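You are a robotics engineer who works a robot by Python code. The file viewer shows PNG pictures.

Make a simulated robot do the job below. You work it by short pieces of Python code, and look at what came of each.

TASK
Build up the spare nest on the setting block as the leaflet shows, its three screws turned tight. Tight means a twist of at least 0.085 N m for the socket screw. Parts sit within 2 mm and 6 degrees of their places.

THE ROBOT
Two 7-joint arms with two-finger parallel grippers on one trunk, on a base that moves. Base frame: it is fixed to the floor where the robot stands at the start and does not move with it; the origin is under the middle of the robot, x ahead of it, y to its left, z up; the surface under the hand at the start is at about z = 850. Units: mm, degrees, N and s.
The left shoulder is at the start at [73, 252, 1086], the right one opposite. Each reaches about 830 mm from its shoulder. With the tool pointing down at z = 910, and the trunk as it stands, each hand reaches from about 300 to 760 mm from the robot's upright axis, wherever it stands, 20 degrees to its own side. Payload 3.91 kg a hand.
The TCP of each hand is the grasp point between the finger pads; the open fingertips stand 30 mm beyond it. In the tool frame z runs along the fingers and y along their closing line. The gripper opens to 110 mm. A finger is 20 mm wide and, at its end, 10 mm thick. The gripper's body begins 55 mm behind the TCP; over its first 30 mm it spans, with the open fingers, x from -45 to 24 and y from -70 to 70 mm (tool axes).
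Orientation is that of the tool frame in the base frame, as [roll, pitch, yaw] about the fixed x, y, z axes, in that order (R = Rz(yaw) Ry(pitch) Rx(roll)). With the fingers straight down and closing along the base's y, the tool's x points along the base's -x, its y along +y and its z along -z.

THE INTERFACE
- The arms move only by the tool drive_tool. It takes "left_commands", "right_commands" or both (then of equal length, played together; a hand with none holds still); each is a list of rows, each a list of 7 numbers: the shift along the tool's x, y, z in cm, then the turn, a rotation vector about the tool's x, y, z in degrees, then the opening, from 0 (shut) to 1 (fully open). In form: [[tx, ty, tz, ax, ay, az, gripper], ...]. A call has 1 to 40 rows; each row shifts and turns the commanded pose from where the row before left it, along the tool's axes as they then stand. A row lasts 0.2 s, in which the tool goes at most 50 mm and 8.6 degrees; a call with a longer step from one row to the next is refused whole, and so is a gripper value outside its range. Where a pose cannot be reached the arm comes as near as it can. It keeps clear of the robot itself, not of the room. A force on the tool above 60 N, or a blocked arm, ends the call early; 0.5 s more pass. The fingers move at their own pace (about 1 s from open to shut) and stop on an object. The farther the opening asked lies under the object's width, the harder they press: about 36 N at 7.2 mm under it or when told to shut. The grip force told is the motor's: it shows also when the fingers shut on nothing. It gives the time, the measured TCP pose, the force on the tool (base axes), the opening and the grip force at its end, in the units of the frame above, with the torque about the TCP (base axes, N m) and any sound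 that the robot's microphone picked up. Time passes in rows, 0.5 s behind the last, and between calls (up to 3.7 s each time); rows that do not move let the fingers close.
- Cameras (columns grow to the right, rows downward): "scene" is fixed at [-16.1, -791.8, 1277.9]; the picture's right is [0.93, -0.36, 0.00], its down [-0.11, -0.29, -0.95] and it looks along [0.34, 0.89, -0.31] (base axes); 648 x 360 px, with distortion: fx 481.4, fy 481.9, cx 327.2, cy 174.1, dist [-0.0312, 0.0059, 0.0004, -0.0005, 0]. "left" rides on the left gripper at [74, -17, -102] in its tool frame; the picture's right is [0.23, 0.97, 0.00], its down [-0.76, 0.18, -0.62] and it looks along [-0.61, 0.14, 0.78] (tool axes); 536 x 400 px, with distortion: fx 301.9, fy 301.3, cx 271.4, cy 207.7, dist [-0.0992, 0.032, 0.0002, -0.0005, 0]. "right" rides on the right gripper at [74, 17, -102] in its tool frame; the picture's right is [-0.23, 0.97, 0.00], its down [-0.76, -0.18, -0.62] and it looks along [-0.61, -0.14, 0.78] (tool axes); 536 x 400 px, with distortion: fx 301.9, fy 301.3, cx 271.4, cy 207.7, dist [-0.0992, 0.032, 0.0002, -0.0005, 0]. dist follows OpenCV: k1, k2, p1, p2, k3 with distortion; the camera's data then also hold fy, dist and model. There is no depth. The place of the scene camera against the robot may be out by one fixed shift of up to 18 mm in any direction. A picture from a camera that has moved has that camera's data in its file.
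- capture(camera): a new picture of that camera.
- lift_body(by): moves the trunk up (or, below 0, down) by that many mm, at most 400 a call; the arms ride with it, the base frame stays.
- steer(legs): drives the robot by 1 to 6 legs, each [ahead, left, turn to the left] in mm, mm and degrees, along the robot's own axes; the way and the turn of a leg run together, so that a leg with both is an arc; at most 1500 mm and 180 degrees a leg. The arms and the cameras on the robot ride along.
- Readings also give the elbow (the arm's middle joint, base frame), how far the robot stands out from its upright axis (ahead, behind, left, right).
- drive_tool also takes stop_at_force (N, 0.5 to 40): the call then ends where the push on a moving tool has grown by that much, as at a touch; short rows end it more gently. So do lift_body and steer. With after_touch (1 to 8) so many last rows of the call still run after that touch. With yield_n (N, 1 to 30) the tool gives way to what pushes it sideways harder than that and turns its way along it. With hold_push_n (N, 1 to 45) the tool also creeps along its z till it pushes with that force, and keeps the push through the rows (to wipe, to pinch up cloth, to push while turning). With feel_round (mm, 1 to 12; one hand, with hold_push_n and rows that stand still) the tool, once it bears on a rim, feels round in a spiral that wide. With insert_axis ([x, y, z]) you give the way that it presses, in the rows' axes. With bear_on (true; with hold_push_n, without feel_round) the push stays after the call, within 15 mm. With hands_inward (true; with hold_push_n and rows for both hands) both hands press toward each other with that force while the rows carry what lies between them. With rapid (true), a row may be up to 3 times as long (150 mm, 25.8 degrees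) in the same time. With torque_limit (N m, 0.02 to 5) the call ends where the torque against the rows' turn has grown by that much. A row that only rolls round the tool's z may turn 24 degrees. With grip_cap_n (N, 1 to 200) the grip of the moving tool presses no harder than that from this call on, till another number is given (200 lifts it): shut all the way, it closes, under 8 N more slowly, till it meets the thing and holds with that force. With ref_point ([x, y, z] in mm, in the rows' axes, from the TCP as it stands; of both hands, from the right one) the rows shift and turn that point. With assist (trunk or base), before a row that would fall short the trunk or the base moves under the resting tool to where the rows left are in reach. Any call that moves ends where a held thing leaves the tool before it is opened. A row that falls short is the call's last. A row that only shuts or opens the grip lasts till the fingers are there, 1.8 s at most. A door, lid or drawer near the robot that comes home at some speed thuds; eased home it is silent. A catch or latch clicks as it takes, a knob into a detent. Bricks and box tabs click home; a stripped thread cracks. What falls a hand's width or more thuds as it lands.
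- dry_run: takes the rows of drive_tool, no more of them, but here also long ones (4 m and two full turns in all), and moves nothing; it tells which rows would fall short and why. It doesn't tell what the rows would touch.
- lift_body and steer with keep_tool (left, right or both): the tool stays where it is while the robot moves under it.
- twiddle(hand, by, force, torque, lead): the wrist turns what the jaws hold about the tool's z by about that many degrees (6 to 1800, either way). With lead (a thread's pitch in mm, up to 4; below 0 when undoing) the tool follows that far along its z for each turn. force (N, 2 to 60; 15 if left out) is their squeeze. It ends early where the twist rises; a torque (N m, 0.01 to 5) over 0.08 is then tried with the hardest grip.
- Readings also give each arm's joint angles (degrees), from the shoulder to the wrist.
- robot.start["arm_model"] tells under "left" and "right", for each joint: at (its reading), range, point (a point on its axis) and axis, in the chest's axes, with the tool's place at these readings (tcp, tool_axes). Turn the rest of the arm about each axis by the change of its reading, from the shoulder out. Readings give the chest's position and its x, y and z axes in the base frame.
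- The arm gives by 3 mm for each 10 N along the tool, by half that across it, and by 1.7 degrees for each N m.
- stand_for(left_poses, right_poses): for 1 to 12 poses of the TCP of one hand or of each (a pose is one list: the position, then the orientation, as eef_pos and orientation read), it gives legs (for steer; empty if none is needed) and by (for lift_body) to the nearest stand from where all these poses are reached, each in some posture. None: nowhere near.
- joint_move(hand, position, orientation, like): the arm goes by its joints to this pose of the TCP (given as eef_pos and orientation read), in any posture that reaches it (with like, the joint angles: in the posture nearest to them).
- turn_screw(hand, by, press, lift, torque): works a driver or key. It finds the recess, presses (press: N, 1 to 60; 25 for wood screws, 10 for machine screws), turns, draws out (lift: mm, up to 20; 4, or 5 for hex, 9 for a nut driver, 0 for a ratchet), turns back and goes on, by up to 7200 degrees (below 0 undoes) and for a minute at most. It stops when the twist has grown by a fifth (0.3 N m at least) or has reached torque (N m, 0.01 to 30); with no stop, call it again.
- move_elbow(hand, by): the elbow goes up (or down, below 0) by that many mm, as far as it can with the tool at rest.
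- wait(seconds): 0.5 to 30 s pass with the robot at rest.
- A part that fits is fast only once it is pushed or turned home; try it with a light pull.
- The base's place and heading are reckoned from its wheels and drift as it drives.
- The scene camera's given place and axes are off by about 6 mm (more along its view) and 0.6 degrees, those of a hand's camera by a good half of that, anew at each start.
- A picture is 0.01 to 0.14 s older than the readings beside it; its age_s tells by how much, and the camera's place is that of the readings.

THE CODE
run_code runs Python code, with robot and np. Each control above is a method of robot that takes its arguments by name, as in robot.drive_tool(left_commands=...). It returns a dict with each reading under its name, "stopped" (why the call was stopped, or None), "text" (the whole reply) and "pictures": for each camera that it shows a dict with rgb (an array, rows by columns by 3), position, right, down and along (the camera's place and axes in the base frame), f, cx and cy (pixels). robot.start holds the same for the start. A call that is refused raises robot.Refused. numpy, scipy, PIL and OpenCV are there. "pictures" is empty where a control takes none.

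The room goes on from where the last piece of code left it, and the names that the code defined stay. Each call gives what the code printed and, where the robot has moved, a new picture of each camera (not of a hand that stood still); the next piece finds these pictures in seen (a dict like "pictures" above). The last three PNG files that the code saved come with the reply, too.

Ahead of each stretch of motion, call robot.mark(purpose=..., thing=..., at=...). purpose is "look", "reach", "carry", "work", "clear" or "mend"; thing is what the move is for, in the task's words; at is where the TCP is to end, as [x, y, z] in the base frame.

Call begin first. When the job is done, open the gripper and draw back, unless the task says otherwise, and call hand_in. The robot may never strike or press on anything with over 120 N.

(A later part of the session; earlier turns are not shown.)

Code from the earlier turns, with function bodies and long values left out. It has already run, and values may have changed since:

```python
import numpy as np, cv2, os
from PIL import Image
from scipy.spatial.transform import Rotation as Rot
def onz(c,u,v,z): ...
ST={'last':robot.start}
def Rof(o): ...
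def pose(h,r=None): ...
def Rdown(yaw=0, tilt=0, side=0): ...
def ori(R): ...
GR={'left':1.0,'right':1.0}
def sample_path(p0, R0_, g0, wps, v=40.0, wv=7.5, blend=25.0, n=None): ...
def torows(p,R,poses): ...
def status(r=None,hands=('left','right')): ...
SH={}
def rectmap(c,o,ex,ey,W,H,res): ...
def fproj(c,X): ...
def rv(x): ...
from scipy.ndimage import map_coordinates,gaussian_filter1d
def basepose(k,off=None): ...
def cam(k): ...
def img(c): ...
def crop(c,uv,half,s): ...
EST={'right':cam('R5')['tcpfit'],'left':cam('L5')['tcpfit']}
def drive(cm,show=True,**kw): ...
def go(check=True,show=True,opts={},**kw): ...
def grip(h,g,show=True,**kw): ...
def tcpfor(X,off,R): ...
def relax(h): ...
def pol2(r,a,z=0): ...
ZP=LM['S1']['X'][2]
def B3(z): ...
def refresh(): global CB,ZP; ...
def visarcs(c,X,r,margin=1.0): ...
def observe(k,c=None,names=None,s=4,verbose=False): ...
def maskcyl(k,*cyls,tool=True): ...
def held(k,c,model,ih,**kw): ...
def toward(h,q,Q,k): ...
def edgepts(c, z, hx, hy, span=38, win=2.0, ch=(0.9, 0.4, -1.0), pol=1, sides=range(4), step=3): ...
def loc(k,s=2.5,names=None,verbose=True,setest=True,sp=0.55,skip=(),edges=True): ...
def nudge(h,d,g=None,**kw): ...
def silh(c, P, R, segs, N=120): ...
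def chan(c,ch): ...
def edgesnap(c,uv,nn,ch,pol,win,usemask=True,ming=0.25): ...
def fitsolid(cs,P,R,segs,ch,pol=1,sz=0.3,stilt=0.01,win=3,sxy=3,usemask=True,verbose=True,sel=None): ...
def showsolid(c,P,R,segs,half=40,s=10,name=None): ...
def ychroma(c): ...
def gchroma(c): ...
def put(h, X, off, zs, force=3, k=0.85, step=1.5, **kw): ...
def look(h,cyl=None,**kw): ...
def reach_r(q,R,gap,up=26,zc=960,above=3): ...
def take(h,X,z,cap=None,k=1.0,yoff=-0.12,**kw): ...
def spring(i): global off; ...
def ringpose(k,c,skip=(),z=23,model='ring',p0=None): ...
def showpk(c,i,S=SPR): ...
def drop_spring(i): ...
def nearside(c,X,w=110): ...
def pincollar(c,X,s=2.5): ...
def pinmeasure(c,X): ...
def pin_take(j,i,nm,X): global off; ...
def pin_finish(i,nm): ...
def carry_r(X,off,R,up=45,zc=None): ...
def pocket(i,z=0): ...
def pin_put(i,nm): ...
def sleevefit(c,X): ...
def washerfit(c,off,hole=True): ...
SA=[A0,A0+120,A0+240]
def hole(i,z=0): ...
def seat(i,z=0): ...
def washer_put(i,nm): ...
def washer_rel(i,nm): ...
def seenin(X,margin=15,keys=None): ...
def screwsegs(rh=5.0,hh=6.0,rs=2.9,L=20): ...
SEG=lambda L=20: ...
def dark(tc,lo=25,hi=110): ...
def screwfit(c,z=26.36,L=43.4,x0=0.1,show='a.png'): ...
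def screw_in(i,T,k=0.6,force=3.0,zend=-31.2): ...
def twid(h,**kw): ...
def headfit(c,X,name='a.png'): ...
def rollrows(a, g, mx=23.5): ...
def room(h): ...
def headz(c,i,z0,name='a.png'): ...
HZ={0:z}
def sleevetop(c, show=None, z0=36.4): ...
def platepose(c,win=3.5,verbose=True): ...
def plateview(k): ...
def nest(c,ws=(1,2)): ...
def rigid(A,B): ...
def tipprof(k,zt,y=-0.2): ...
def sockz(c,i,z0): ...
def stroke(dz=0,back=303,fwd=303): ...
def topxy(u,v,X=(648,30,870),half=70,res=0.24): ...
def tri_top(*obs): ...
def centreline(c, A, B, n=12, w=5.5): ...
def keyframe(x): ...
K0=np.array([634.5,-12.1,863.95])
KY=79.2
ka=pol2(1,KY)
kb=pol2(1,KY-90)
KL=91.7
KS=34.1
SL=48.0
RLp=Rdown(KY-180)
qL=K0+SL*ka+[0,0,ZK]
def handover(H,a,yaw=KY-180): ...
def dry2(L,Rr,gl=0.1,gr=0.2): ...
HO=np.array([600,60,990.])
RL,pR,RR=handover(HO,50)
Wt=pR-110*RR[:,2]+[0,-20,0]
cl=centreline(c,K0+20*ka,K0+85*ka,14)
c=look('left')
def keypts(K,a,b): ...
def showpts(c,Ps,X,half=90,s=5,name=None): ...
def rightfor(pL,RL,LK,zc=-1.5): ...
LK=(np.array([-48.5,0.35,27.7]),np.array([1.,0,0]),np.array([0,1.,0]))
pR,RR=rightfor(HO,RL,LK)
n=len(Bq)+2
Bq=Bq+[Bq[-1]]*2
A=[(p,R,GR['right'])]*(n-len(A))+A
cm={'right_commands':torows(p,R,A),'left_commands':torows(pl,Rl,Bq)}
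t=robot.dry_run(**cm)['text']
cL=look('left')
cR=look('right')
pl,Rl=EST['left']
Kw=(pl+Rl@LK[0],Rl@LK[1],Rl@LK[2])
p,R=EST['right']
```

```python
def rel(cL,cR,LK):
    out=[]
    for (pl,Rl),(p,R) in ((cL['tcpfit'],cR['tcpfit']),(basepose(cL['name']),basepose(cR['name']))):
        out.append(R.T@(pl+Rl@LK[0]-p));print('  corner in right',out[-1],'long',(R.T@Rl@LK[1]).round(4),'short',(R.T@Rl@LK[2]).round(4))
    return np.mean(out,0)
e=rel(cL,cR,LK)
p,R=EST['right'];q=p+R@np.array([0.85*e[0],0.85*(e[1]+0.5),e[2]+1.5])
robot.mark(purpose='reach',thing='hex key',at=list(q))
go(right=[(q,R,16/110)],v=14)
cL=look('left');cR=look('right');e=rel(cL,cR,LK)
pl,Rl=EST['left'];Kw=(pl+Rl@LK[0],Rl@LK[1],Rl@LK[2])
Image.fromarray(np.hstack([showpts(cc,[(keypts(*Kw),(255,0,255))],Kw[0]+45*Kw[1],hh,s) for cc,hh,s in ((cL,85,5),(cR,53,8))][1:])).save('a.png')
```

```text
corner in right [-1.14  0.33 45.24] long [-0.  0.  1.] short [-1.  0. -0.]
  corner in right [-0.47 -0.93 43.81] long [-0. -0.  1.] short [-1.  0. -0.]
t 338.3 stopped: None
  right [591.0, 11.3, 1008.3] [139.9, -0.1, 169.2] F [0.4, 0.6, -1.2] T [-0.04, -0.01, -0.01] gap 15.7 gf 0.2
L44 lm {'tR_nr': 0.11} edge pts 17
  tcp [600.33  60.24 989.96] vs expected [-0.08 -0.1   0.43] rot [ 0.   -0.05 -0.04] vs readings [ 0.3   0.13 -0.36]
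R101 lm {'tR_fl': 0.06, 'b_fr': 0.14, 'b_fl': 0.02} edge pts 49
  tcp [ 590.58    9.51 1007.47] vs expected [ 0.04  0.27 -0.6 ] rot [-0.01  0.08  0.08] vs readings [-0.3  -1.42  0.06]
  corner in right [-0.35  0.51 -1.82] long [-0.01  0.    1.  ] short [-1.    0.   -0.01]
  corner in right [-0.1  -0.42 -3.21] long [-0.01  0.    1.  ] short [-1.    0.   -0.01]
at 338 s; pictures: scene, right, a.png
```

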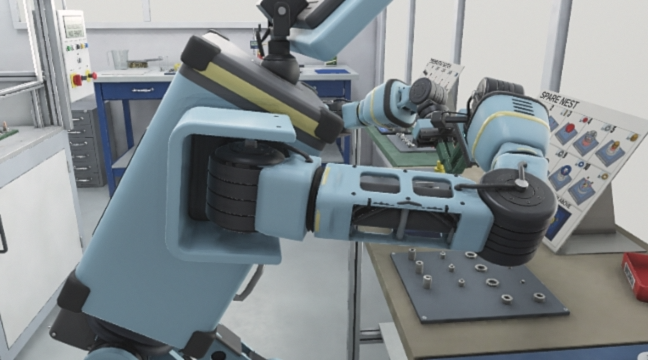

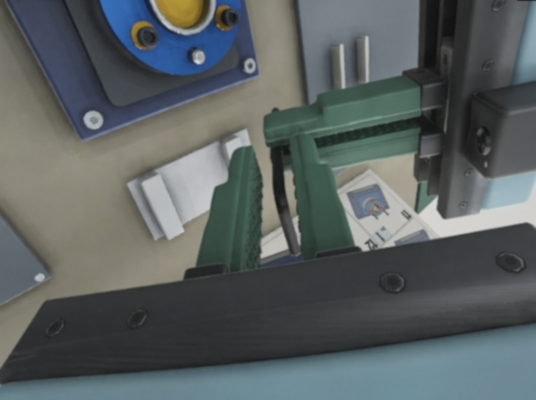

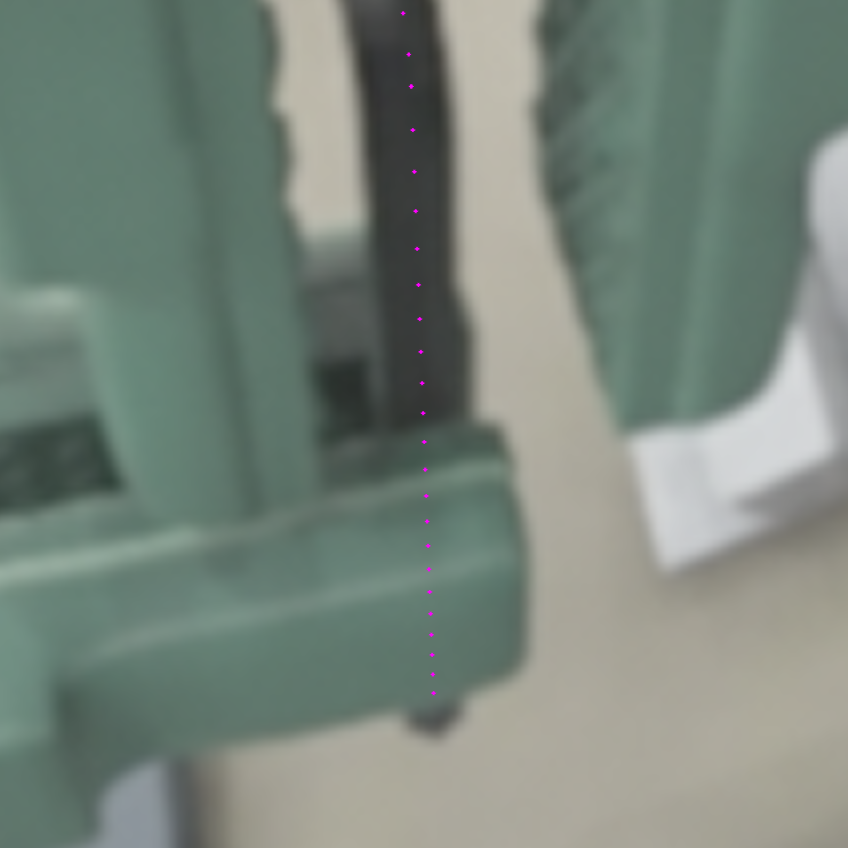

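```python
grip('right',0,grip_cap_n=200)
assert 3<ST['last']['right_finger_gap']<6 and ST['last']['right_finger_force']>30
cL=look('left');cR=look('right');e=rel(cL,cR,LK);HREL=(cR['tcpfit'][1].T@(cL['tcpfit'][0]-cR['tcpfit'][0]),cR['tcpfit'][1].T@cL['tcpfit'][1]);HVIEW=cR['name']
grip('left',22/110)
cL=look('left');cR=look('right');rel(cL,cR,LK)
pl,Rl=EST['left'];Kw=(pl+Rl@LK[0],Rl@LK[1],Rl@LK[2])
Image.fromarray(np.hstack([showpts(cc,[(keypts(*Kw),(255,0,255))],Kw[0]+45*Kw[1],hh,s) for cc,hh,s in ((cL,88,5),(cR,55,8))])).save('a.png')
```

```text
t 338.9 stopped: None
  right [590.9, 11.6, 1008.5] [139.8, 0.0, 169.3] F [-0.9, 0.9, 1.1] T [0.01, -0.04, 0.02] gap 4.3 gf 35.9
  tcp [600.01  59.39 990.27] vs expected [-0.32 -0.85  0.31] rot [-0.05  0.05  0.05] vs readings [ 0.13 -0.32  0.46]
R102 lm {'tR_fl': 0.17, 'b_fr': 0.14, 'b_fl': 0.08} edge pts 48
  tcp [ 590.4     9.67 1007.63] vs expected [-0.17  0.16  0.16] rot [ 0.1  -0.06  0.04] vs readings [-0.39 -1.54  0.02]
  corner in right [-0.46 -0.12 -2.62] long [-0.01 -0.    1.  ] short [-1.    0.   -0.01]
  corner in right [-0.16 -1.41 -3.11] long [-0.01 -0.    1.  ] short [-1.    0.   -0.01]
t 339.5 stopped: None
  left [598.6, 59.6, 989.4] [179.6, 49.9, 79.0] F [0.4, 0.3, 0.6] T [-0.02, 0.03, -0.04] gap 21.4 gf 0.0
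L46 lm {'tR_nr': 0.57} edge pts 18
  tcp [599.03  59.79 989.13] vs expected [-0.98  0.4  -1.14] rot [ 0.04 -0.07 -0.09] vs readings [ 0.91  0.22 -0.31]
R103 lm {'tR_fl': 0.06, 'b_fr': 0.18, 'b_fl': 0.02} edge pts 48
  tcp [ 590.69    9.19 1007.13] vs expected [ 0.29 -0.48 -0.49] rot [-0.11  0.12 -0.04] vs readings [-0.18 -1.45  0.01]
  corner in right [ 1.06 -0.1  -1.69] long [-0.01  0.    1.  ] short [-1.    0.   -0.01]
  corner in right [ 1.73 -1.29 -3.13] long [-0.01  0.    1.  ] short [-1.    0.   -0.01]
at 340 s; pictures: scene, right, left, a.png
```

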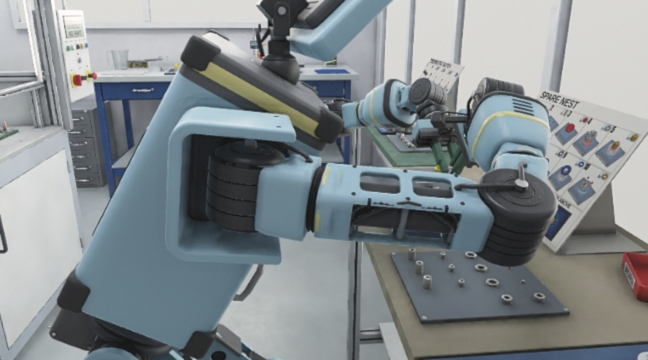

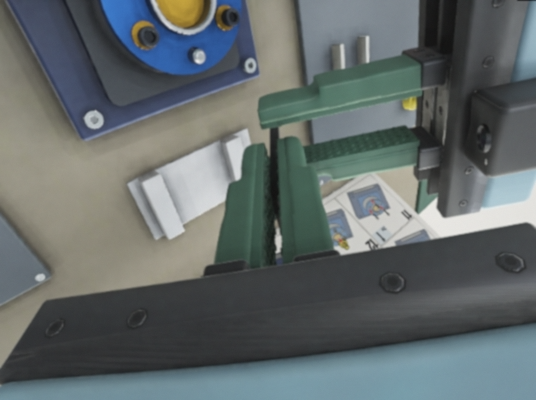

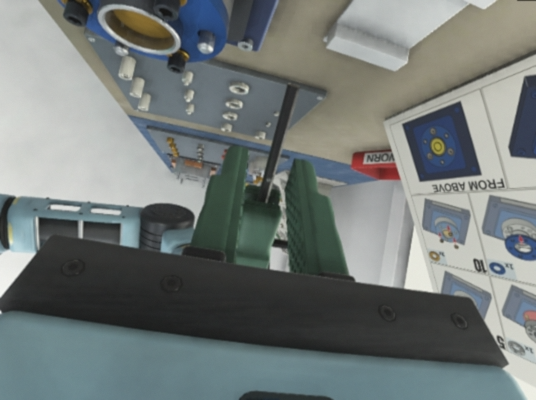

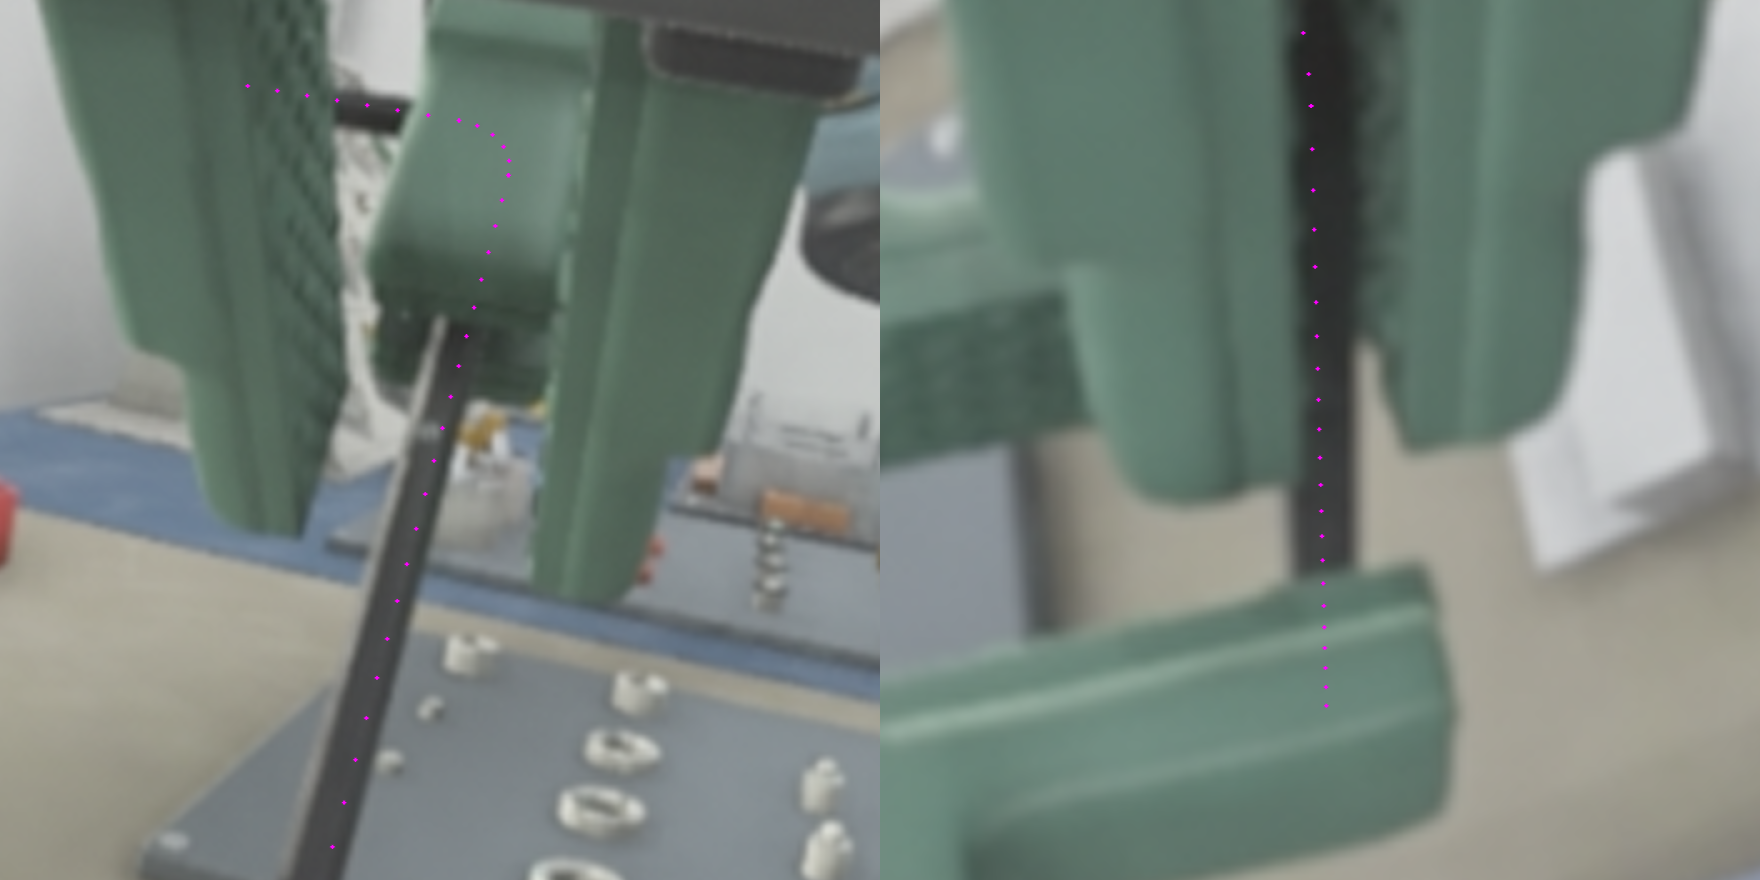

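```python
TK=np.array([-1.05,-0.2,89.3])
def head(i,z=0): return np.r_[(B3(0)+pol2(30,SA[i]))[:2],HZ[i]+z]
HZ[0]=ZP+39.8;HZ[1]=ZP+40.3;HZ[2]=ZP+40.2
p,R=EST['right'];pl,Rl=EST['left']
R1=Rdown(-11);q=tcpfor(head(0,8),TK,R1)
LW=np.array([630,235,1005.])
Bq=sample_path(pl,Rl,GR['left'],[(pl-38*Rl[:,2],None,None),(LW,RL,None)],blend=12,v=30)
A=sample_path(p,R,0,[(p+[-12,0,12],Rdown(-11,side=0)@rv([0,0,0]) if False else rv(0.15*np.degrees(Rot.from_matrix(R1@R.T).as_rotvec()))@R,0),(q+[10,-8,14],R1,0),(q,R1,0)],blend=10,v=26,wv=7)
A=[(p,R,0)]*2+A;n=max(len(A),len(Bq));A+=[A[-1]]*(n-len(A));Bq+=[Bq[-1]]*(n-len(Bq))
print(n,min((a+Q@TK)[2] for a,Q,g in A))
cm={'right_commands':torows(p,R,A),'left_commands':torows(pl,Rl,Bq)}
t=robot.dry_run(**cm)['text'];print(t);assert 'short' not in t
robot.mark(purpose='carry',thing='hex key',at=list(q))
drive(cm)
cR=look('right');cL=look('left');p,R=EST['right'];print('tip - head',p+R@TK-head(0))
line=lambda p,R: p+(TK-np.linspace(0,55,12)[:,None]*np.array([-0.008,0,1]))@R.T
Image.fromarray(np.hstack([showpts(cc,[(line(p,R),(255,0,255)),(head(0)[None],(0,255,0))],p+R@TK+[0,0,10],44,10) for cc in (cL,cR)])).save('a.png')
```

```text
10 925.2832059114917
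every row is in reach
t 341.9 stopped: None
  right [495.6, 68.1, 1015.9] [179.8, 0.3, 169.1] F [-0.1, 0.9, -1.2] T [-0.03, 0.02, -0.02] gap 4.3 gf 36.0
  left [630.6, 236.0, 1005.2] [-179.8, 49.9, 79.5] F [-0.1, 0.1, -1.5] T [-0.01, 0.0, 0.01] gap 21.4 gf 0.0
R104 lm {'h1': 0.22, 'h2': 0.24, 'h3': 0.08, 'peg1': 0.33, 'peg2': 0.08, 'peg3': 0.19, 'tR_fl': 0.04, 'tR_nl': 0.04, 'b_nr': 0.01, 'b_nl': 0.07, 'b_fr': 0.28, 'b_fl': 0.06, 'tR_fr': 0.24} edge pts 69
  tcp [ 495.12   68.17 1015.64] vs expected [-0.17  0.97  1.06] rot [ 0.09 -0.29  0.06] vs readings [-0.52  0.09  0.17]
L47 lm {'tL_fr': 0.34, 'tR_fl': 0.1, 'b_nl': 0.02, 'b_fl': 0.25} edge pts 0
  tcp [ 630.72  236.35 1004.  ] vs expected [ 0.72  1.35 -1.  ] rot [0.16 0.1  0.12] vs readings [ 0.56  0.58 -1.06]
tip - head [0.29 1.1  9.06]
at 342 s; pictures: scene, right, left, a.png
```

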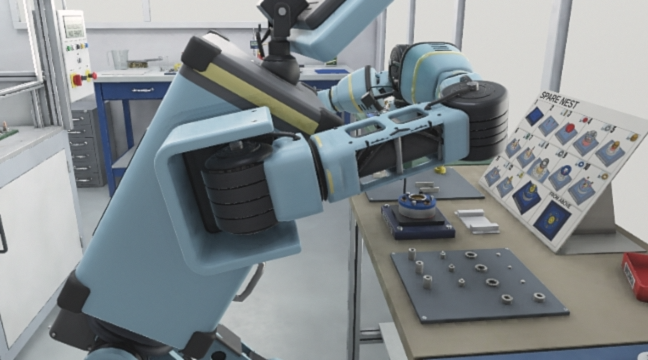

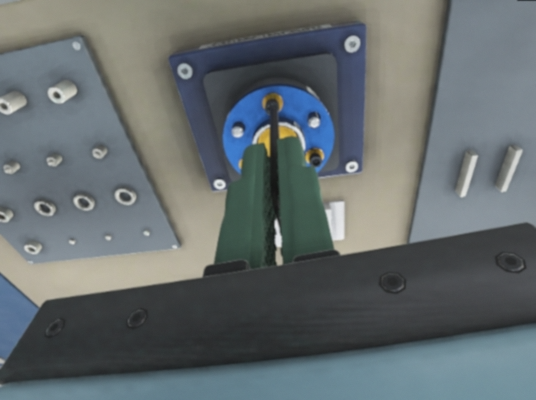

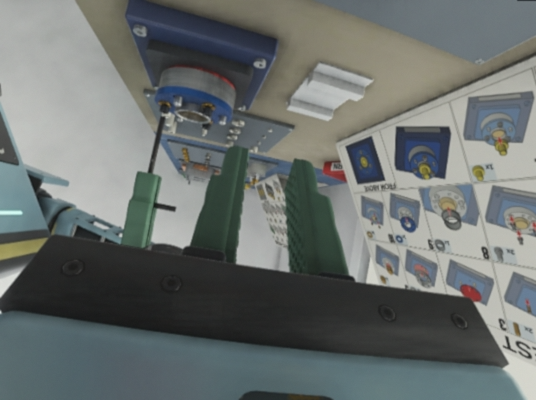

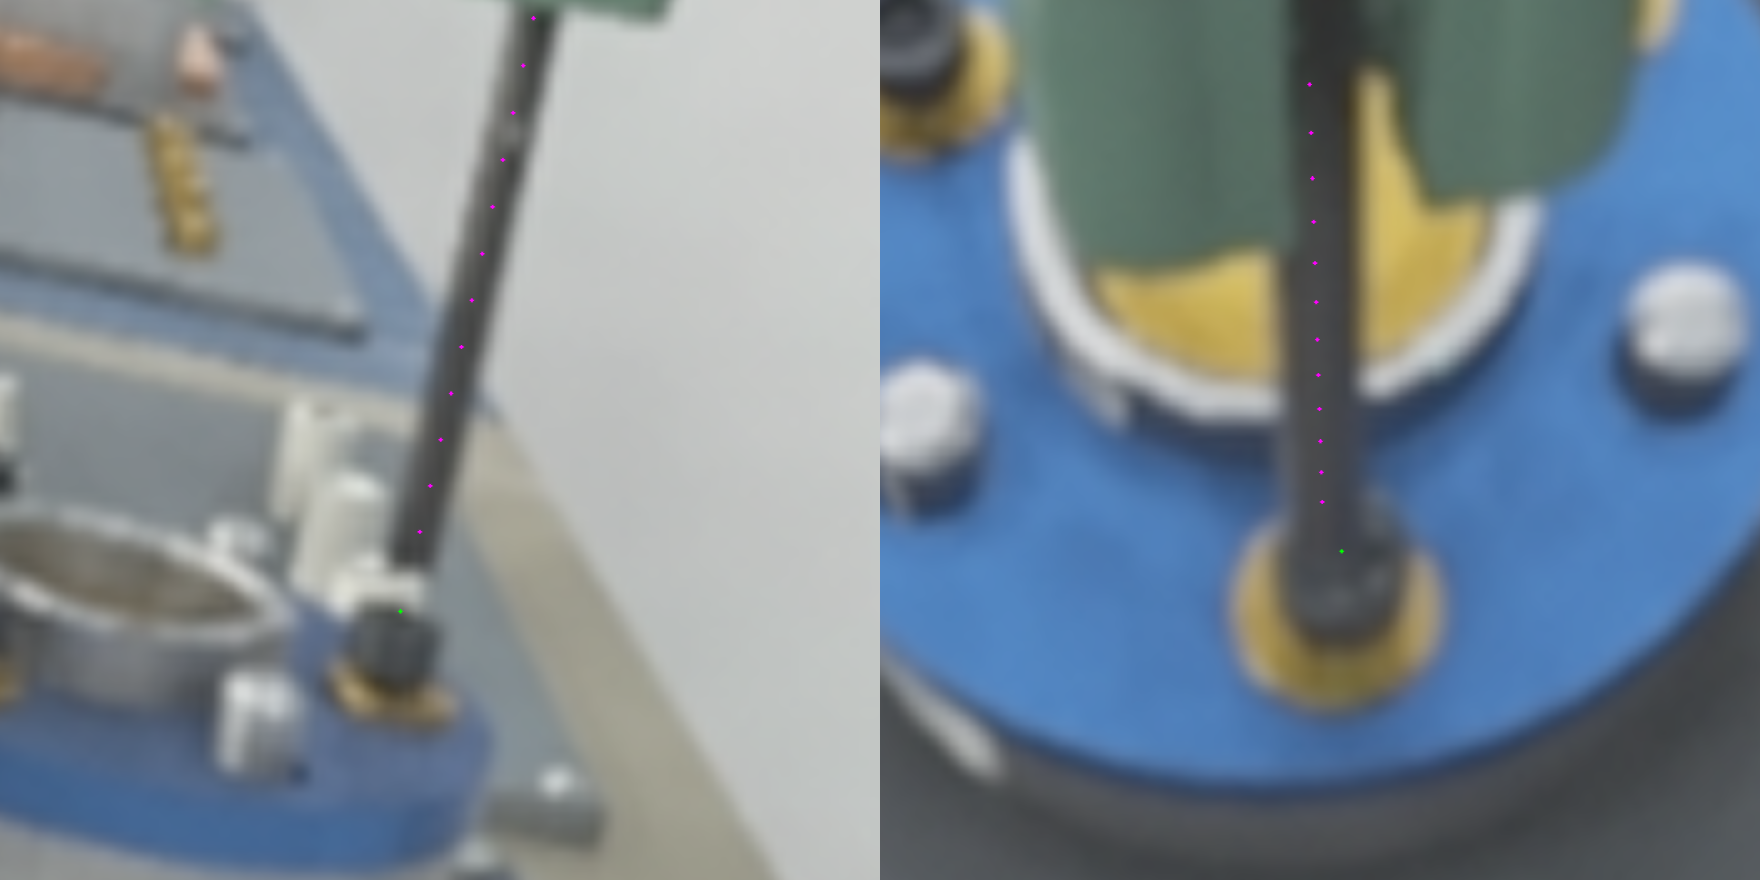

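```python
p,R=EST['right']
Kw=(p+R@np.array([-0.35,-0.2,-2.4]),R@np.array([-0.008,0,1]),-R[:,0])
fing=np.array([p+R@np.array([x,y,32.]) for x in (-10,10) for y in (-12,12)])
showpts(cL,[(keypts(*Kw),(255,0,255)),(head(0)[None],(0,255,0)),(fing,(255,255,0))],p+R@TK+[0,0,45],70,8,'a.png');
print(SH['L47']['age_s'] if 'age_s' in SH['L47'] else '', cL['position'])
```

```text
0.03 [ 639.07  365.6  1010.24]
at 342 s; pictures: a.png
```

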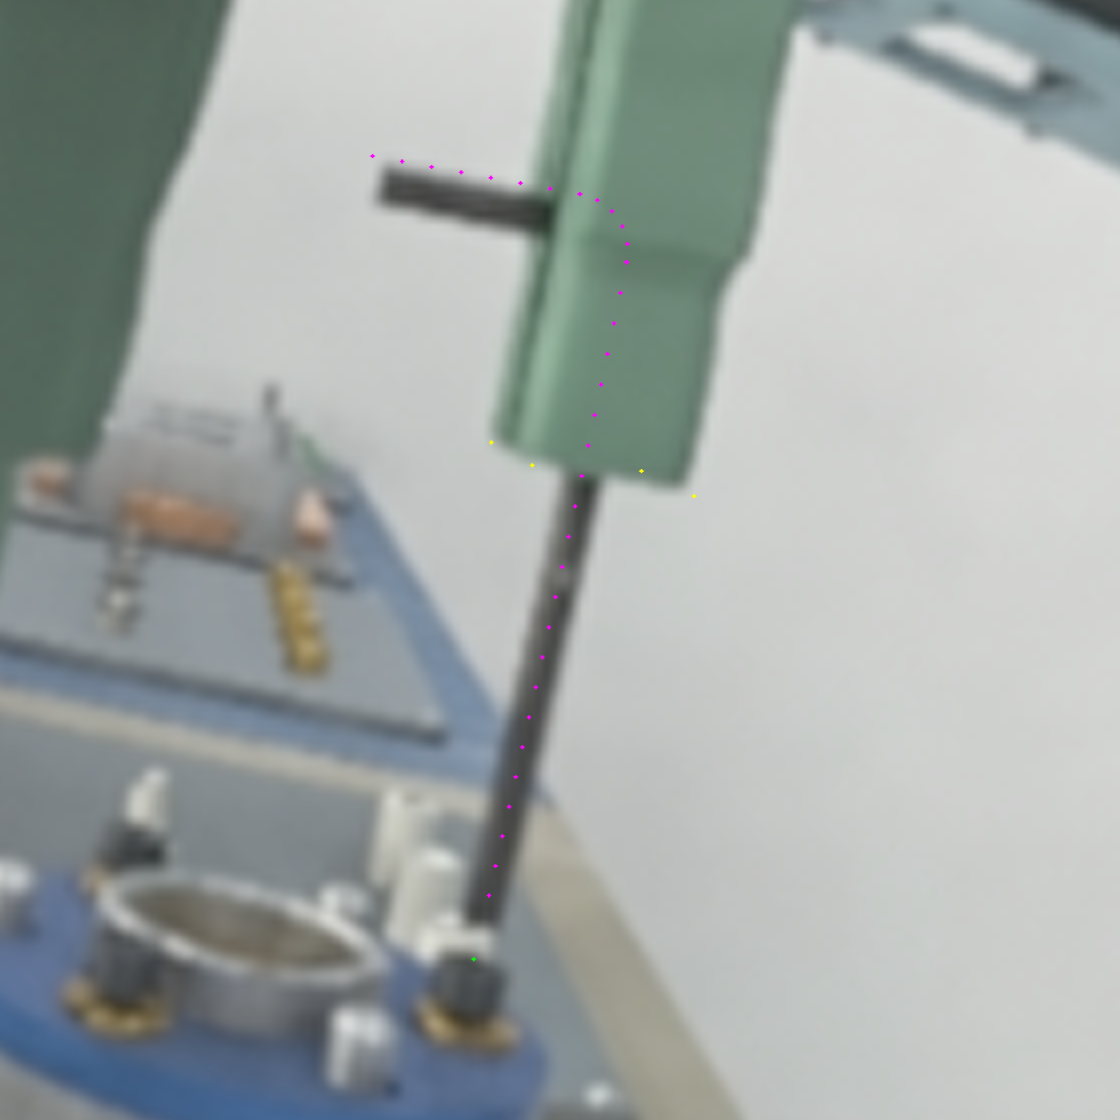

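```python
TK=np.array([-1.05,-0.35,92.8])
def tscrew(**kw):
    r=robot.turn_screw(hand='right',**kw);ST['last']=r;EST['right']=pose('right');status(r,['right'])
    print([l for l in r['text'].split('\n') if not l.startswith(('t:','left_','right_','trunk travel','robot x','stands out','chest '))],r['right_joint angles']);return r
def keyview(i,name='a.png'):
    cR=look('right');cL=look('left',verbose=False);p,R=EST['right'];print('tip - head',p+R@TK-head(i),'lean',np.degrees(R[:2,2]))
    Kw=(p+R@(TK-KL*np.array([-0.008,0,1])),R@np.array([-0.008,0,1]),-R[:,0]);Ps=[(keypts(*Kw),(255,0,255)),(head(i)[None],(0,255,0))]
    Image.fromarray(np.hstack([showpts(cL,Ps,p+R@TK+[0,0,42],63,7),showpts(cR,Ps,p+R@TK+[0,0,10],49,9)])).save(name);return cR,cL
robot.mark(purpose='work',thing='first screw',at=list(tcpfor(head(0,-5),TK,EST['right'][1])))
r=tscrew(by=1200,press=10,lift=5,torque=0.13)
cR,cL=keyview(0)
```

```text
t 384.2 stopped: the bit has found no recess
  right [496.5, 67.4, 1010.3] [-179.1, 0.0, 133.7] F [-0.1, -0.2, 4.7] T [-0.03, -0.01, 0.0] gap 4.3 gf 35.9
['turned: 0.0', 'stopped: the bit has found no recess'] [131.1, -3.6, -80.2, 88.9, -79.4, 100.0, -51.7]
R105 lm {'peg2': 0.15, 'peg3': 0.12, 'tR_nl': 0.07, 'tR_nr': 0.37, 'b_nr': 0.04, 'b_fl': 0.25} edge pts 62
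  tcp [ 496.49   67.72 1009.86] vs expected [-0.01  0.32 -0.44] rot [ 0.   -0.01  0.07] vs readings [0.82 0.1  0.22]
tip - head [-0.35 -1.1  -0.2 ] lean [-0.64 -0.62]
at 384 s; pictures: scene, right, a.png
```

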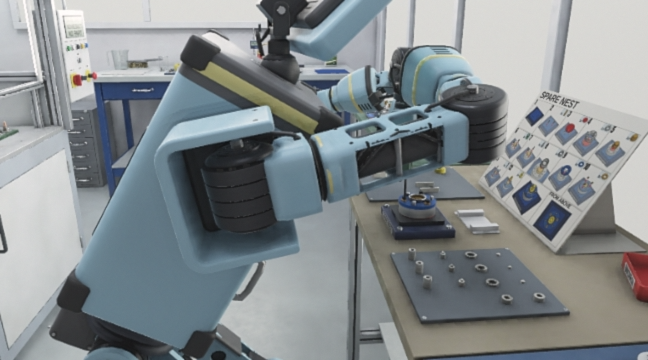

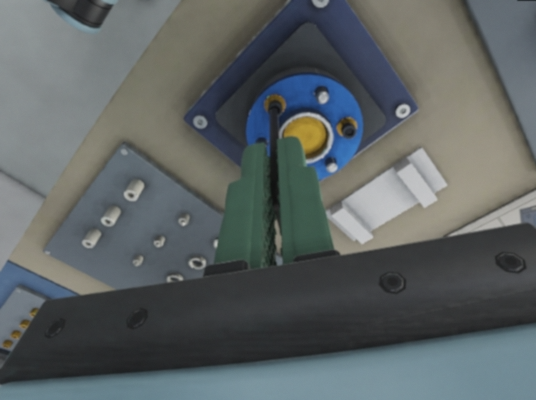

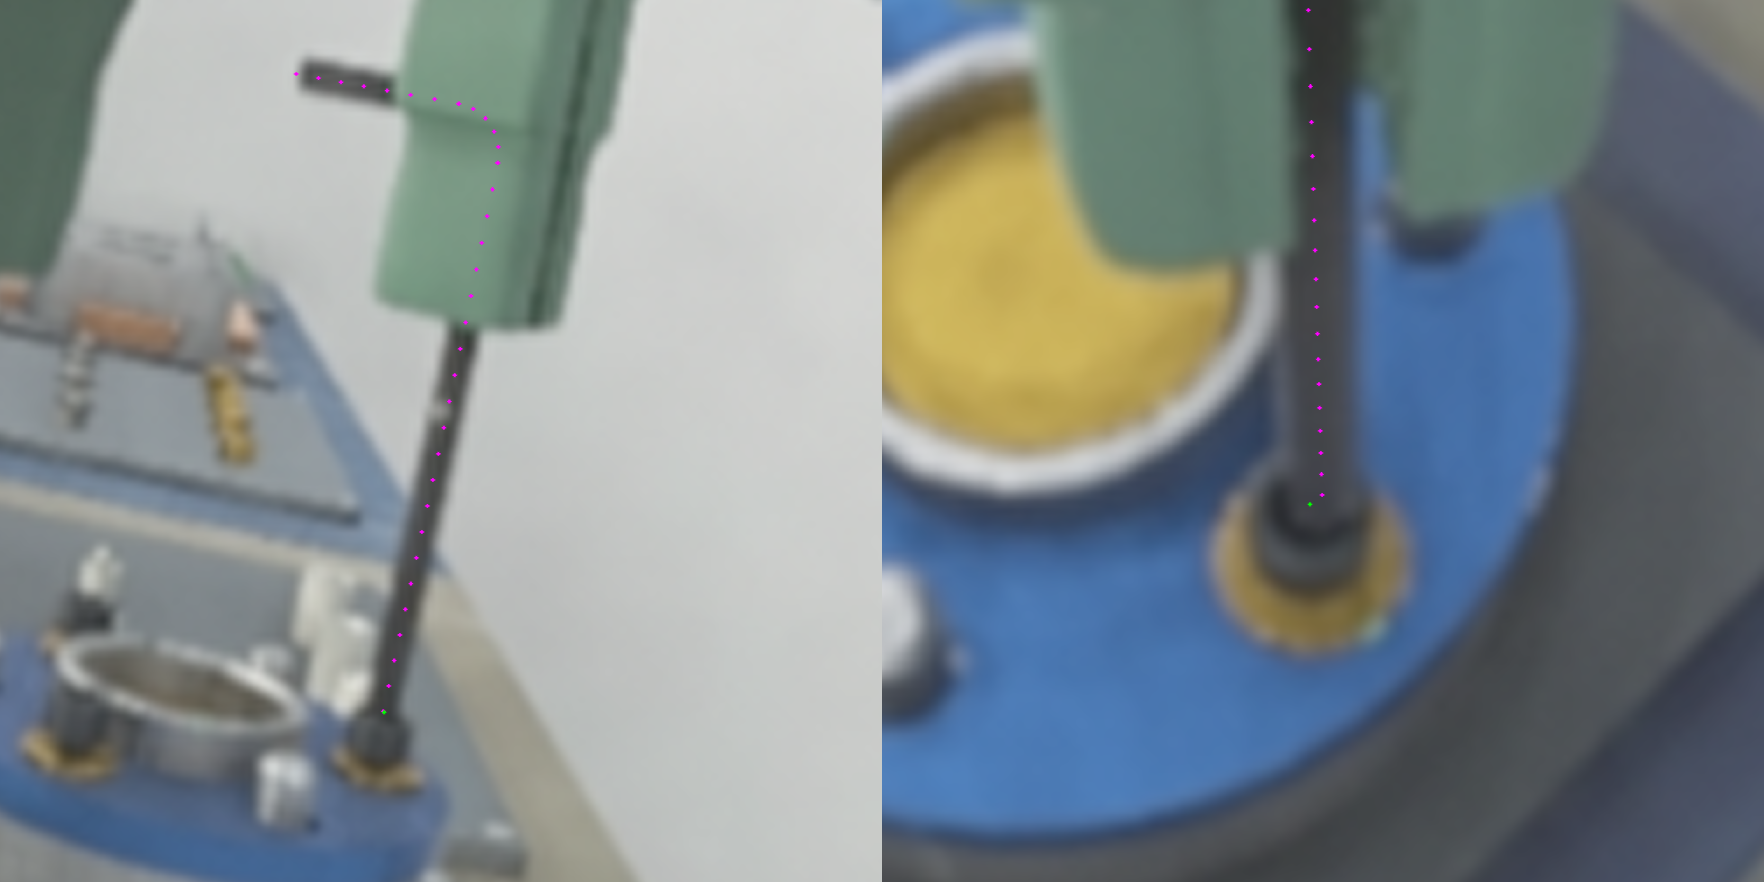

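```python
def patch(c,X,half=6.5,res=0.035):
    X=np.array(X,float);ex=np.array([0,-1.,0]);ey=np.array([-1.,0,0]);p=rectmap(c,X-half*ex-half*ey,ex,ey,2*half,2*half,res)
    I=img(c).mean(2).astype(np.float32);I=I+1.2*(I-cv2.GaussianBlur(I,(0,0),1.2))
    return cv2.remap(I,p[...,0],p[...,1],cv2.INTER_LANCZOS4)
def hexharm(c,X,rs=np.arange(2.3,3.45,0.1),verbose=True):
    th=np.arange(0,360,3.);P_=np.array(X,float)+rs[:,None,None]*np.stack([np.cos(np.radians(th)),np.sin(np.radians(th)),0*th],1)
    uv=fproj(c,P_);v=map_coordinates(np.log(img(c).mean(2)),[uv[...,1],uv[...,0]],order=5).mean(0)
    H=[(v*np.exp(1j*k*np.radians(th))).mean()*2 for k in range(1,10)]
    ang=(np.degrees(np.angle(-H[5]))/6)%60
    if verbose: print('   corner angle %.1f'%ang,'harmonics',np.abs(H).round(3))
    return ang
V=[('R39',np.array([399.1,-186.1,899.35])),('R45',np.array([399.1,-186.1,899.35])),('R91',np.array([399.05,-186.2,899.35])),('R45',np.array([426.05,-89.9,899.35])),('R73',np.array([426.05,-89.9,899.35])),
   ('R77',head(0,1.75)),('R78',head(0,0.85)),('R79',head(0)),('R88',head(1,1.75)),('R89',head(1,0.88)),('R90',head(1)),('R97',head(2,1.75)),('R98',head(2,.88)),('R99',head(2)),('R84',np.array([412.55,-138.35,899.35]))]
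ims=[]
for k,X in V:
    print(k,end='');hexharm(cam(k),X);I=patch(cam(k),X,5.6,0.033);m=I[100:240,100:240];lo,hi=np.percentile(m,1),np.percentile(I[60:280,60:280],80)
    im=np.repeat(np.clip((I-lo)/(hi-lo)*220,0,255).astype(np.uint8)[...,None],3,2).copy();cv2.putText(im,k,(5,22),0,0.7,(255,0,255),2);cv2.circle(im,(im.shape[1]//2,im.shape[0]//2),2,(0,255,0),-1);ims.append(im)
Image.fromarray(np.vstack([np.hstack(ims[i:i+5]) for i in (0,5,10)])).save('a.png')
```

```text
R39   corner angle 47.6 harmonics [0.12 0.12 0.15 0.19 0.11 0.1  0.05 0.01 0.04]
R45   corner angle 50.6 harmonics [0.63 0.29 0.17 0.06 0.05 0.03 0.02 0.01 0.03]
R91   corner angle 46.1 harmonics [0.43 0.41 0.06 0.19 0.17 0.1  0.06 0.   0.01]
R45   corner angle 47.3 harmonics [0.34 0.29 0.19 0.11 0.03 0.06 0.03 0.05 0.05]
R73   corner angle 10.1 harmonics [0.19 0.04 0.05 0.13 0.21 0.03 0.04 0.03 0.03]
R77   corner angle 35.1 harmonics [0.68 0.56 0.32 0.09 0.03 0.07 0.01 0.02 0.  ]
R78   corner angle 53.1 harmonics [0.57 0.35 0.13 0.09 0.04 0.07 0.03 0.03 0.02]
R79   corner angle 21.6 harmonics [0.5  0.24 0.19 0.04 0.07 0.04 0.03 0.02 0.01]
R88   corner angle 39.1 harmonics [0.33 0.25 0.31 0.08 0.12 0.03 0.03 0.04 0.02]
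R89   corner angle 59.3 harmonics [0.32 0.23 0.04 0.06 0.02 0.02 0.02 0.02 0.03]
R90   corner angle 53.1 harmonics [0.37 0.34 0.2  0.02 0.09 0.03 0.01 0.02 0.02]
R97   corner angle 25.7 harmonics [0.12 0.31 0.23 0.15 0.11 0.01 0.07 0.04 0.01]
R98   corner angle 42.5 harmonics [0.15 0.41 0.19 0.09 0.1  0.08 0.04 0.04 0.02]
R99   corner angle 31.5 harmonics [0.03 0.3  0.13 0.08 0.06 0.03 0.01 0.05 0.02]
R84   corner angle 47.8 harmonics [0.38 0.09 0.25 0.12 0.03 0.06 0.03 0.01 0.01]
at 384 s; pictures: a.png
```

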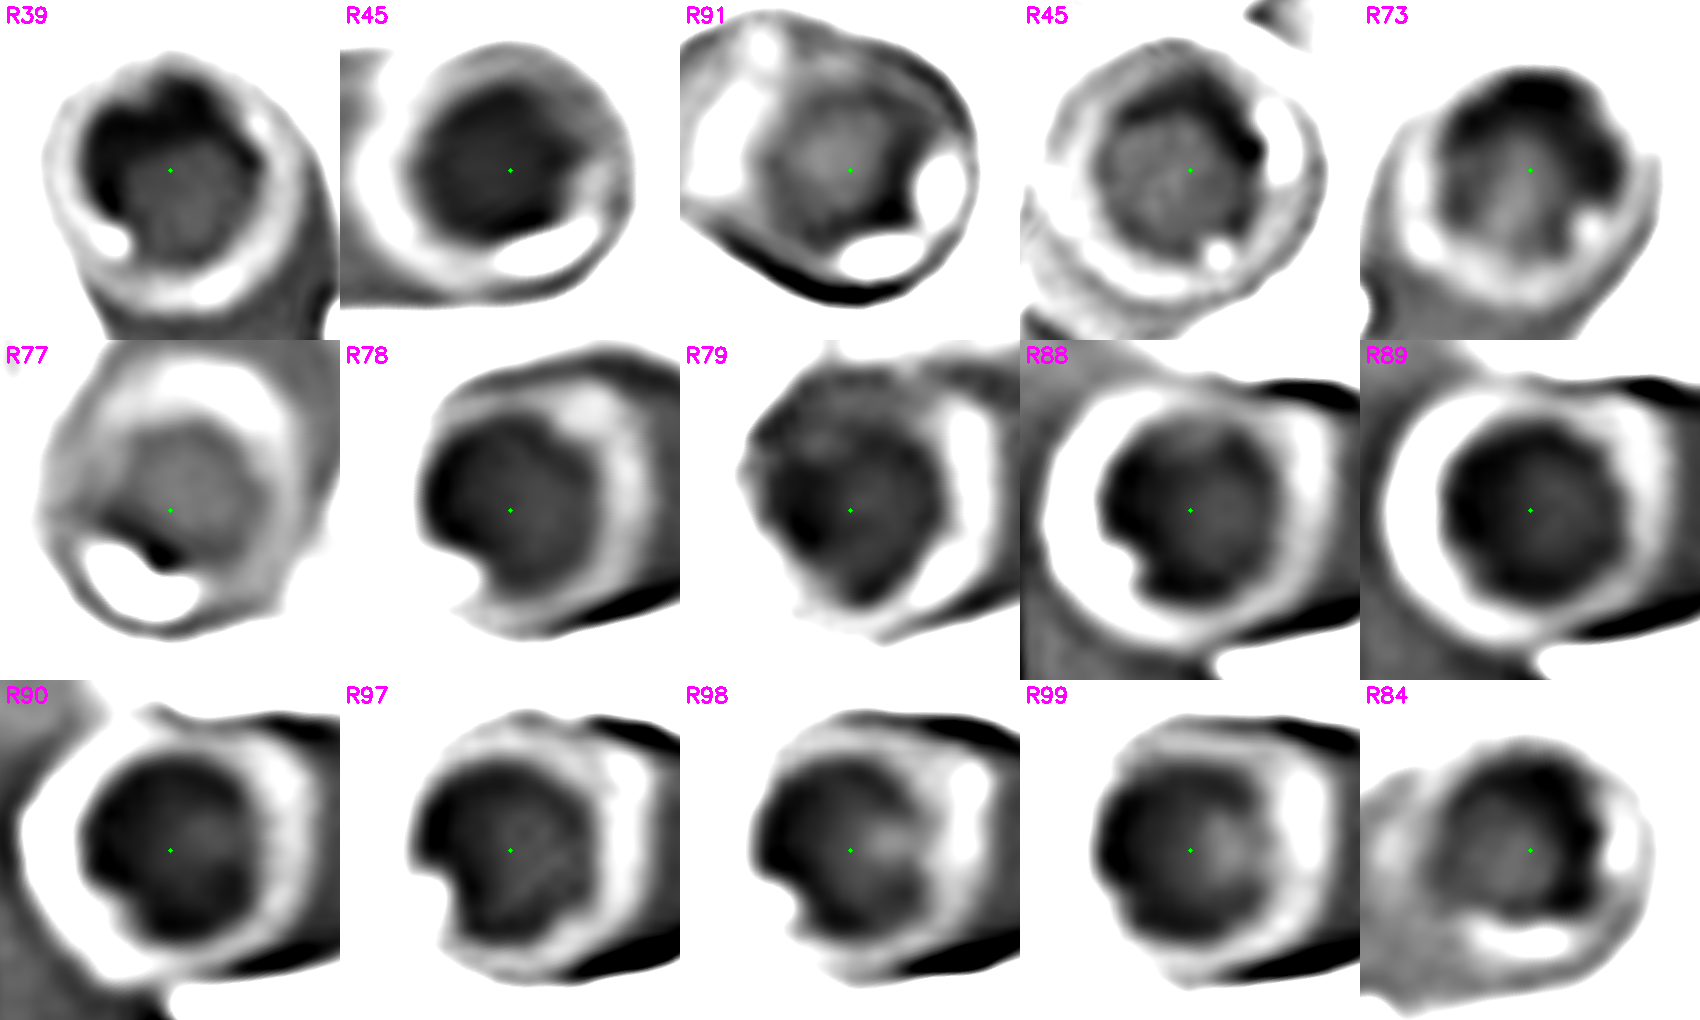

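```python
def barcentre(c,A,B,n=10,w=4.6):
    out=[]
    for t in np.linspace(0,1,n):
        X=A+(B-A)*t;v=X-c['position'];nn=np.cross(B-A,v);nn/=np.linalg.norm(nn);s=np.arange(-w,w+.01,0.05)
        uv=fproj(c,X+s[:,None]*nn);I=np.stack([map_coordinates(img(c)[...,j],[uv[:,1],uv[:,0]],order=3) for j in range(3)],1)
        g=np.linalg.norm(gaussian_filter1d(I,3,axis=0,order=1),axis=1);m=len(s)//2
        a=np.argmax(np.where((s<-1.2)&(s>-4.2),g,0));b=np.argmax(np.where((s>1.2)&(s<4.2),g,0))
        out.append((X,nn,(s[a]+s[b])/2,s[b]-s[a],min(g[a],g[b])*20))
    return out
for kr,kl in (('R104','L47'),('R105','L48')):
    p,R=cam(kr)['tcpfit'];ax=R@np.array([-0.008,0,1]);tip=p+R@TK
    for k in (kr,kl):
        o=barcentre(cam(k),tip-52*ax,tip-8*ax,12)
        print(k,'normal in tool',(R.T@o[0][1]).round(2),'off',np.round([a[2] for a in o],2),'w',np.round(np.median([a[3] for a in o]),2))
    o=barcentre(cam(kl),head(0,-1.5),head(0,-4.5),3,w=7) 
    cc=cam(kl);X=head(0,-3);v=X-cc['position'];nn=np.cross([0,0,-1],v);nn/=np.linalg.norm(nn);s=np.arange(-8,8.01,0.1);uv=fproj(cc,X+s[:,None]*nn)
    I=map_coordinates(img(cc).mean(2),[uv[:,1],uv[:,0]],order=3);g=gaussian_filter1d(I,2,order=1);a=np.argmin(np.where((s<-3)&(s>-6.5),g,0));b=np.argmax(np.where((s>3)&(s<6.5),g,0));print('   head edges',s[a].round(2),s[b].round(2),'mid',((s[a]+s[b])/2).round(2))
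```

```text
R104 normal in tool [ 0.2  -0.98  0.  ] off [ 0.65  0.7   0.8   0.1  -0.05 -0.   -0.    0.02 -0.05  0.02  0.37  0.65] w 5.4
L47 normal in tool [0.97 0.26 0.01] off [ 0.2   0.2   0.15  0.07  0.05  0.05  0.07 -0.    0.1  -0.05  0.07 -0.15] w 5.57
   head edges -4.8 4.8 mid -0.0
R105 normal in tool [ 0.2  -0.98  0.  ] off [ 0.62  0.52  0.6   0.17 -0.6   0.07 -0.4  -0.68 -0.08 -0.08  0.52  0.45] w 5.3
L48 normal in tool [ 0.94 -0.35  0.01] off [ 0.07 -0.05 -0.1  -0.08 -0.1   0.05 -0.1   0.65 -0.15  0.02 -0.55 -0.45] w 5.47
   head edges -4.9 4.9 mid -0.0
at 384 s; pictures: none, as the robot has not moved
```

```python
TK=np.array([-1.05,-0.3,92.8]);KAX=np.array([-0.008,0,1.]);KAX/=np.linalg.norm(KAX)
def Rkey(yaw): return Rdown(yaw)@rv([0,0.46,0])
print(Rkey(0)@KAX)
def myyaw(R): return np.degrees(np.arctan2(-R[1,0],-R[0,0]))
def j7(): return ST['last']['right_joint angles'][6]
def keyto(i,z,dyaw,first=0,k=1.0,wv=8.3):
    # tip over head i at height z, wrist wound back by dyaw
    p,R=EST['right'];y0=myyaw(R);t0=p+R@TK;X=head(i,z);X[:2]=t0[:2]+k*(X[:2]-t0[:2])
    poses=[]
    if first: t0=t0+[0,0,first];poses.append((t0-R@TK,R,0))
    n=max(2,int(np.ceil(abs(dyaw)/wv)));E=Rot.from_matrix(R@Rkey(y0).T).as_rotvec()
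    for j in range(1,n+1):
        s=min(1,j/max(1,n//2));Q=rv(np.degrees(E)*(1-s))@Rkey(y0+dyaw*j/n);poses.append((t0+(X-t0)*s-Q@TK,Q,0))
    drive({'right_commands':torows(p,R,poses)})
    c=look('right',verbose=False);p,R=EST['right'];e=p+R@TK-head(i);print('tip - head',e,'lean',np.degrees((R@KAX)[:2]),'j7',j7());return e
relax('right')
robot.mark(purpose='mend',thing='hex key',at=list(tcpfor(head(0,1.5),TK,Rkey(54))))
e=keyto(0,1.5,100,first=3.3)
```

```text
[-0.  0. -1.]
t 387.4 stopped: None
  right [495.0, 65.7, 1011.9] [-179.8, -0.4, -126.0] F [-0.1, 0.8, -0.4] T [0.04, -0.01, -0.01] gap 4.3 gf 35.9
tip - head [-0.18 -1.02  0.67] lean [ 0.19 -0.07] j7 -151.7
at 387 s; pictures: scene, right
```

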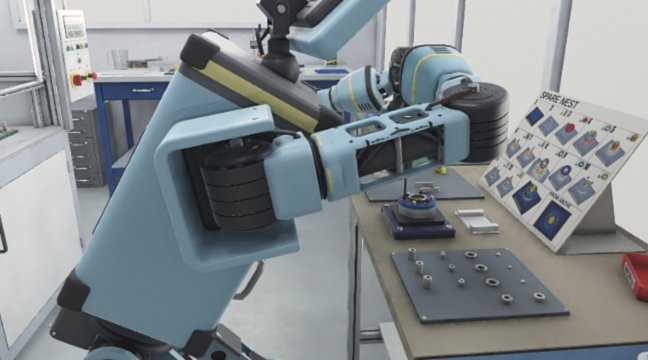

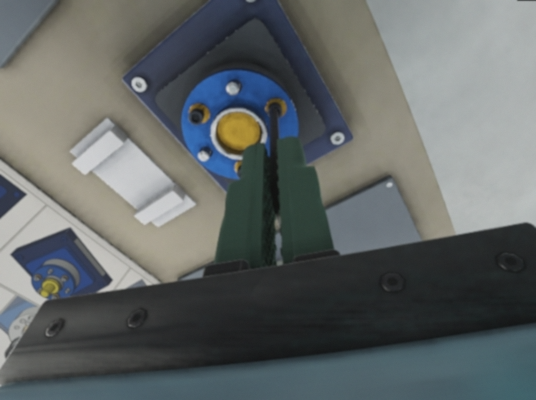

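```python
def keyturn(i,ang,step=7.0,k=0.7,push=3,tl=0.1,dz=0):
    p,R=EST['right'];e=(head(i)-(p+R@TK))*[k,k,0]+[0,0,-dz];d=R.T@e/10
    rows=[[*map(float,d),0,0,0,0]] if np.linalg.norm(d)>0 else []
    n=int(np.ceil(abs(ang)/step));rows+=[[0,0,0,*map(float,KAX*ang/n),0]]*n
    kw=dict(ref_point=[float(a) for a in TK])
    if push: kw['hold_push_n']=push
    if tl: kw['torque_limit']=tl
    r=drive({'right_commands':rows},**kw);EST['right']=pose('right')
    c=look('right',verbose=False);p,R=EST['right'];e=p+R@TK-head(i);print('tip - head',e,'tip over plate %.2f'%((p+R@TK)[2]-ZP),'lean',np.degrees((R@KAX)[:2]),'j7',j7());return e
robot.mark(purpose='work',thing='first screw',at=list(tcpfor(head(0,-3),TK,EST['right'][1])))
e=keyturn(0,130)
```

```text
t 391.9 stopped: None
  right [496.3, 68.6, 1009.5] [179.9, -0.1, 103.9] F [-0.3, -0.6, 2.4] T [0.03, 0.03, 0.02] gap 4.3 gf 35.6
tip - head [ 0.47  0.39 -1.73] tip over plate 38.07 lean [ 0.12 -0.31] j7 -23.0
at 392 s; pictures: scene, right
```

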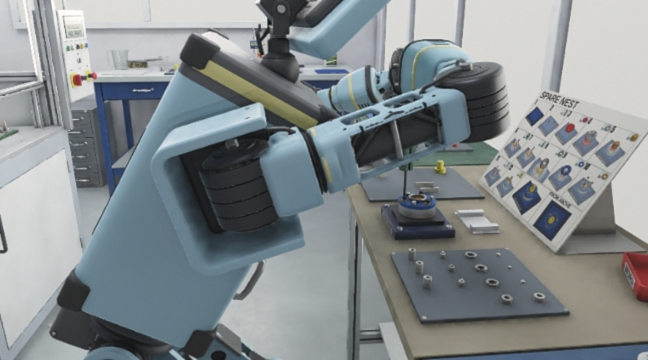

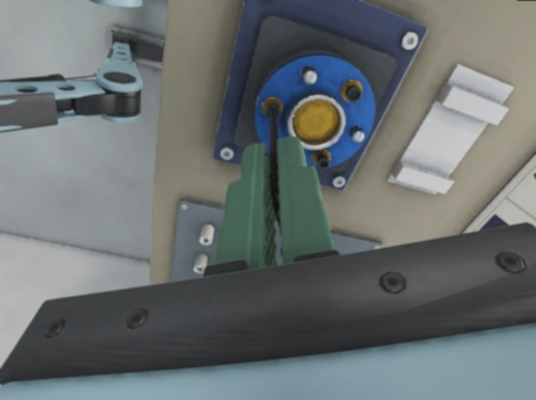

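```python
e=keyturn(0,178,step=8.0,k=0.3,push=4)
cR,cL=keyview(0)
```

```text
t 397.1 stopped: None
  right [496.5, 67.9, 1008.4] [179.6, -0.9, -74.3] F [-0.4, -1.9, 3.1] T [-0.11, 0.03, 0.0] gap 4.3 gf 35.4
tip - head [-0.   -0.51 -1.85] tip over plate 37.95 lean [-0.24 -0.61] j7 148.3
R109 lm {'b_nr': 0.15, 'b_fl': 0.1} edge pts 65
  tcp [ 496.47   66.91 1008.24] vs expected [0.01 0.   0.01] rot [-0.    0.   -0.01] vs readings [ 0.86 -0.63  0.05]
tip - head [ 0.01 -0.51 -1.84] lean [-0.12 -1.05]
at 397 s; pictures: scene, right, a.png
```

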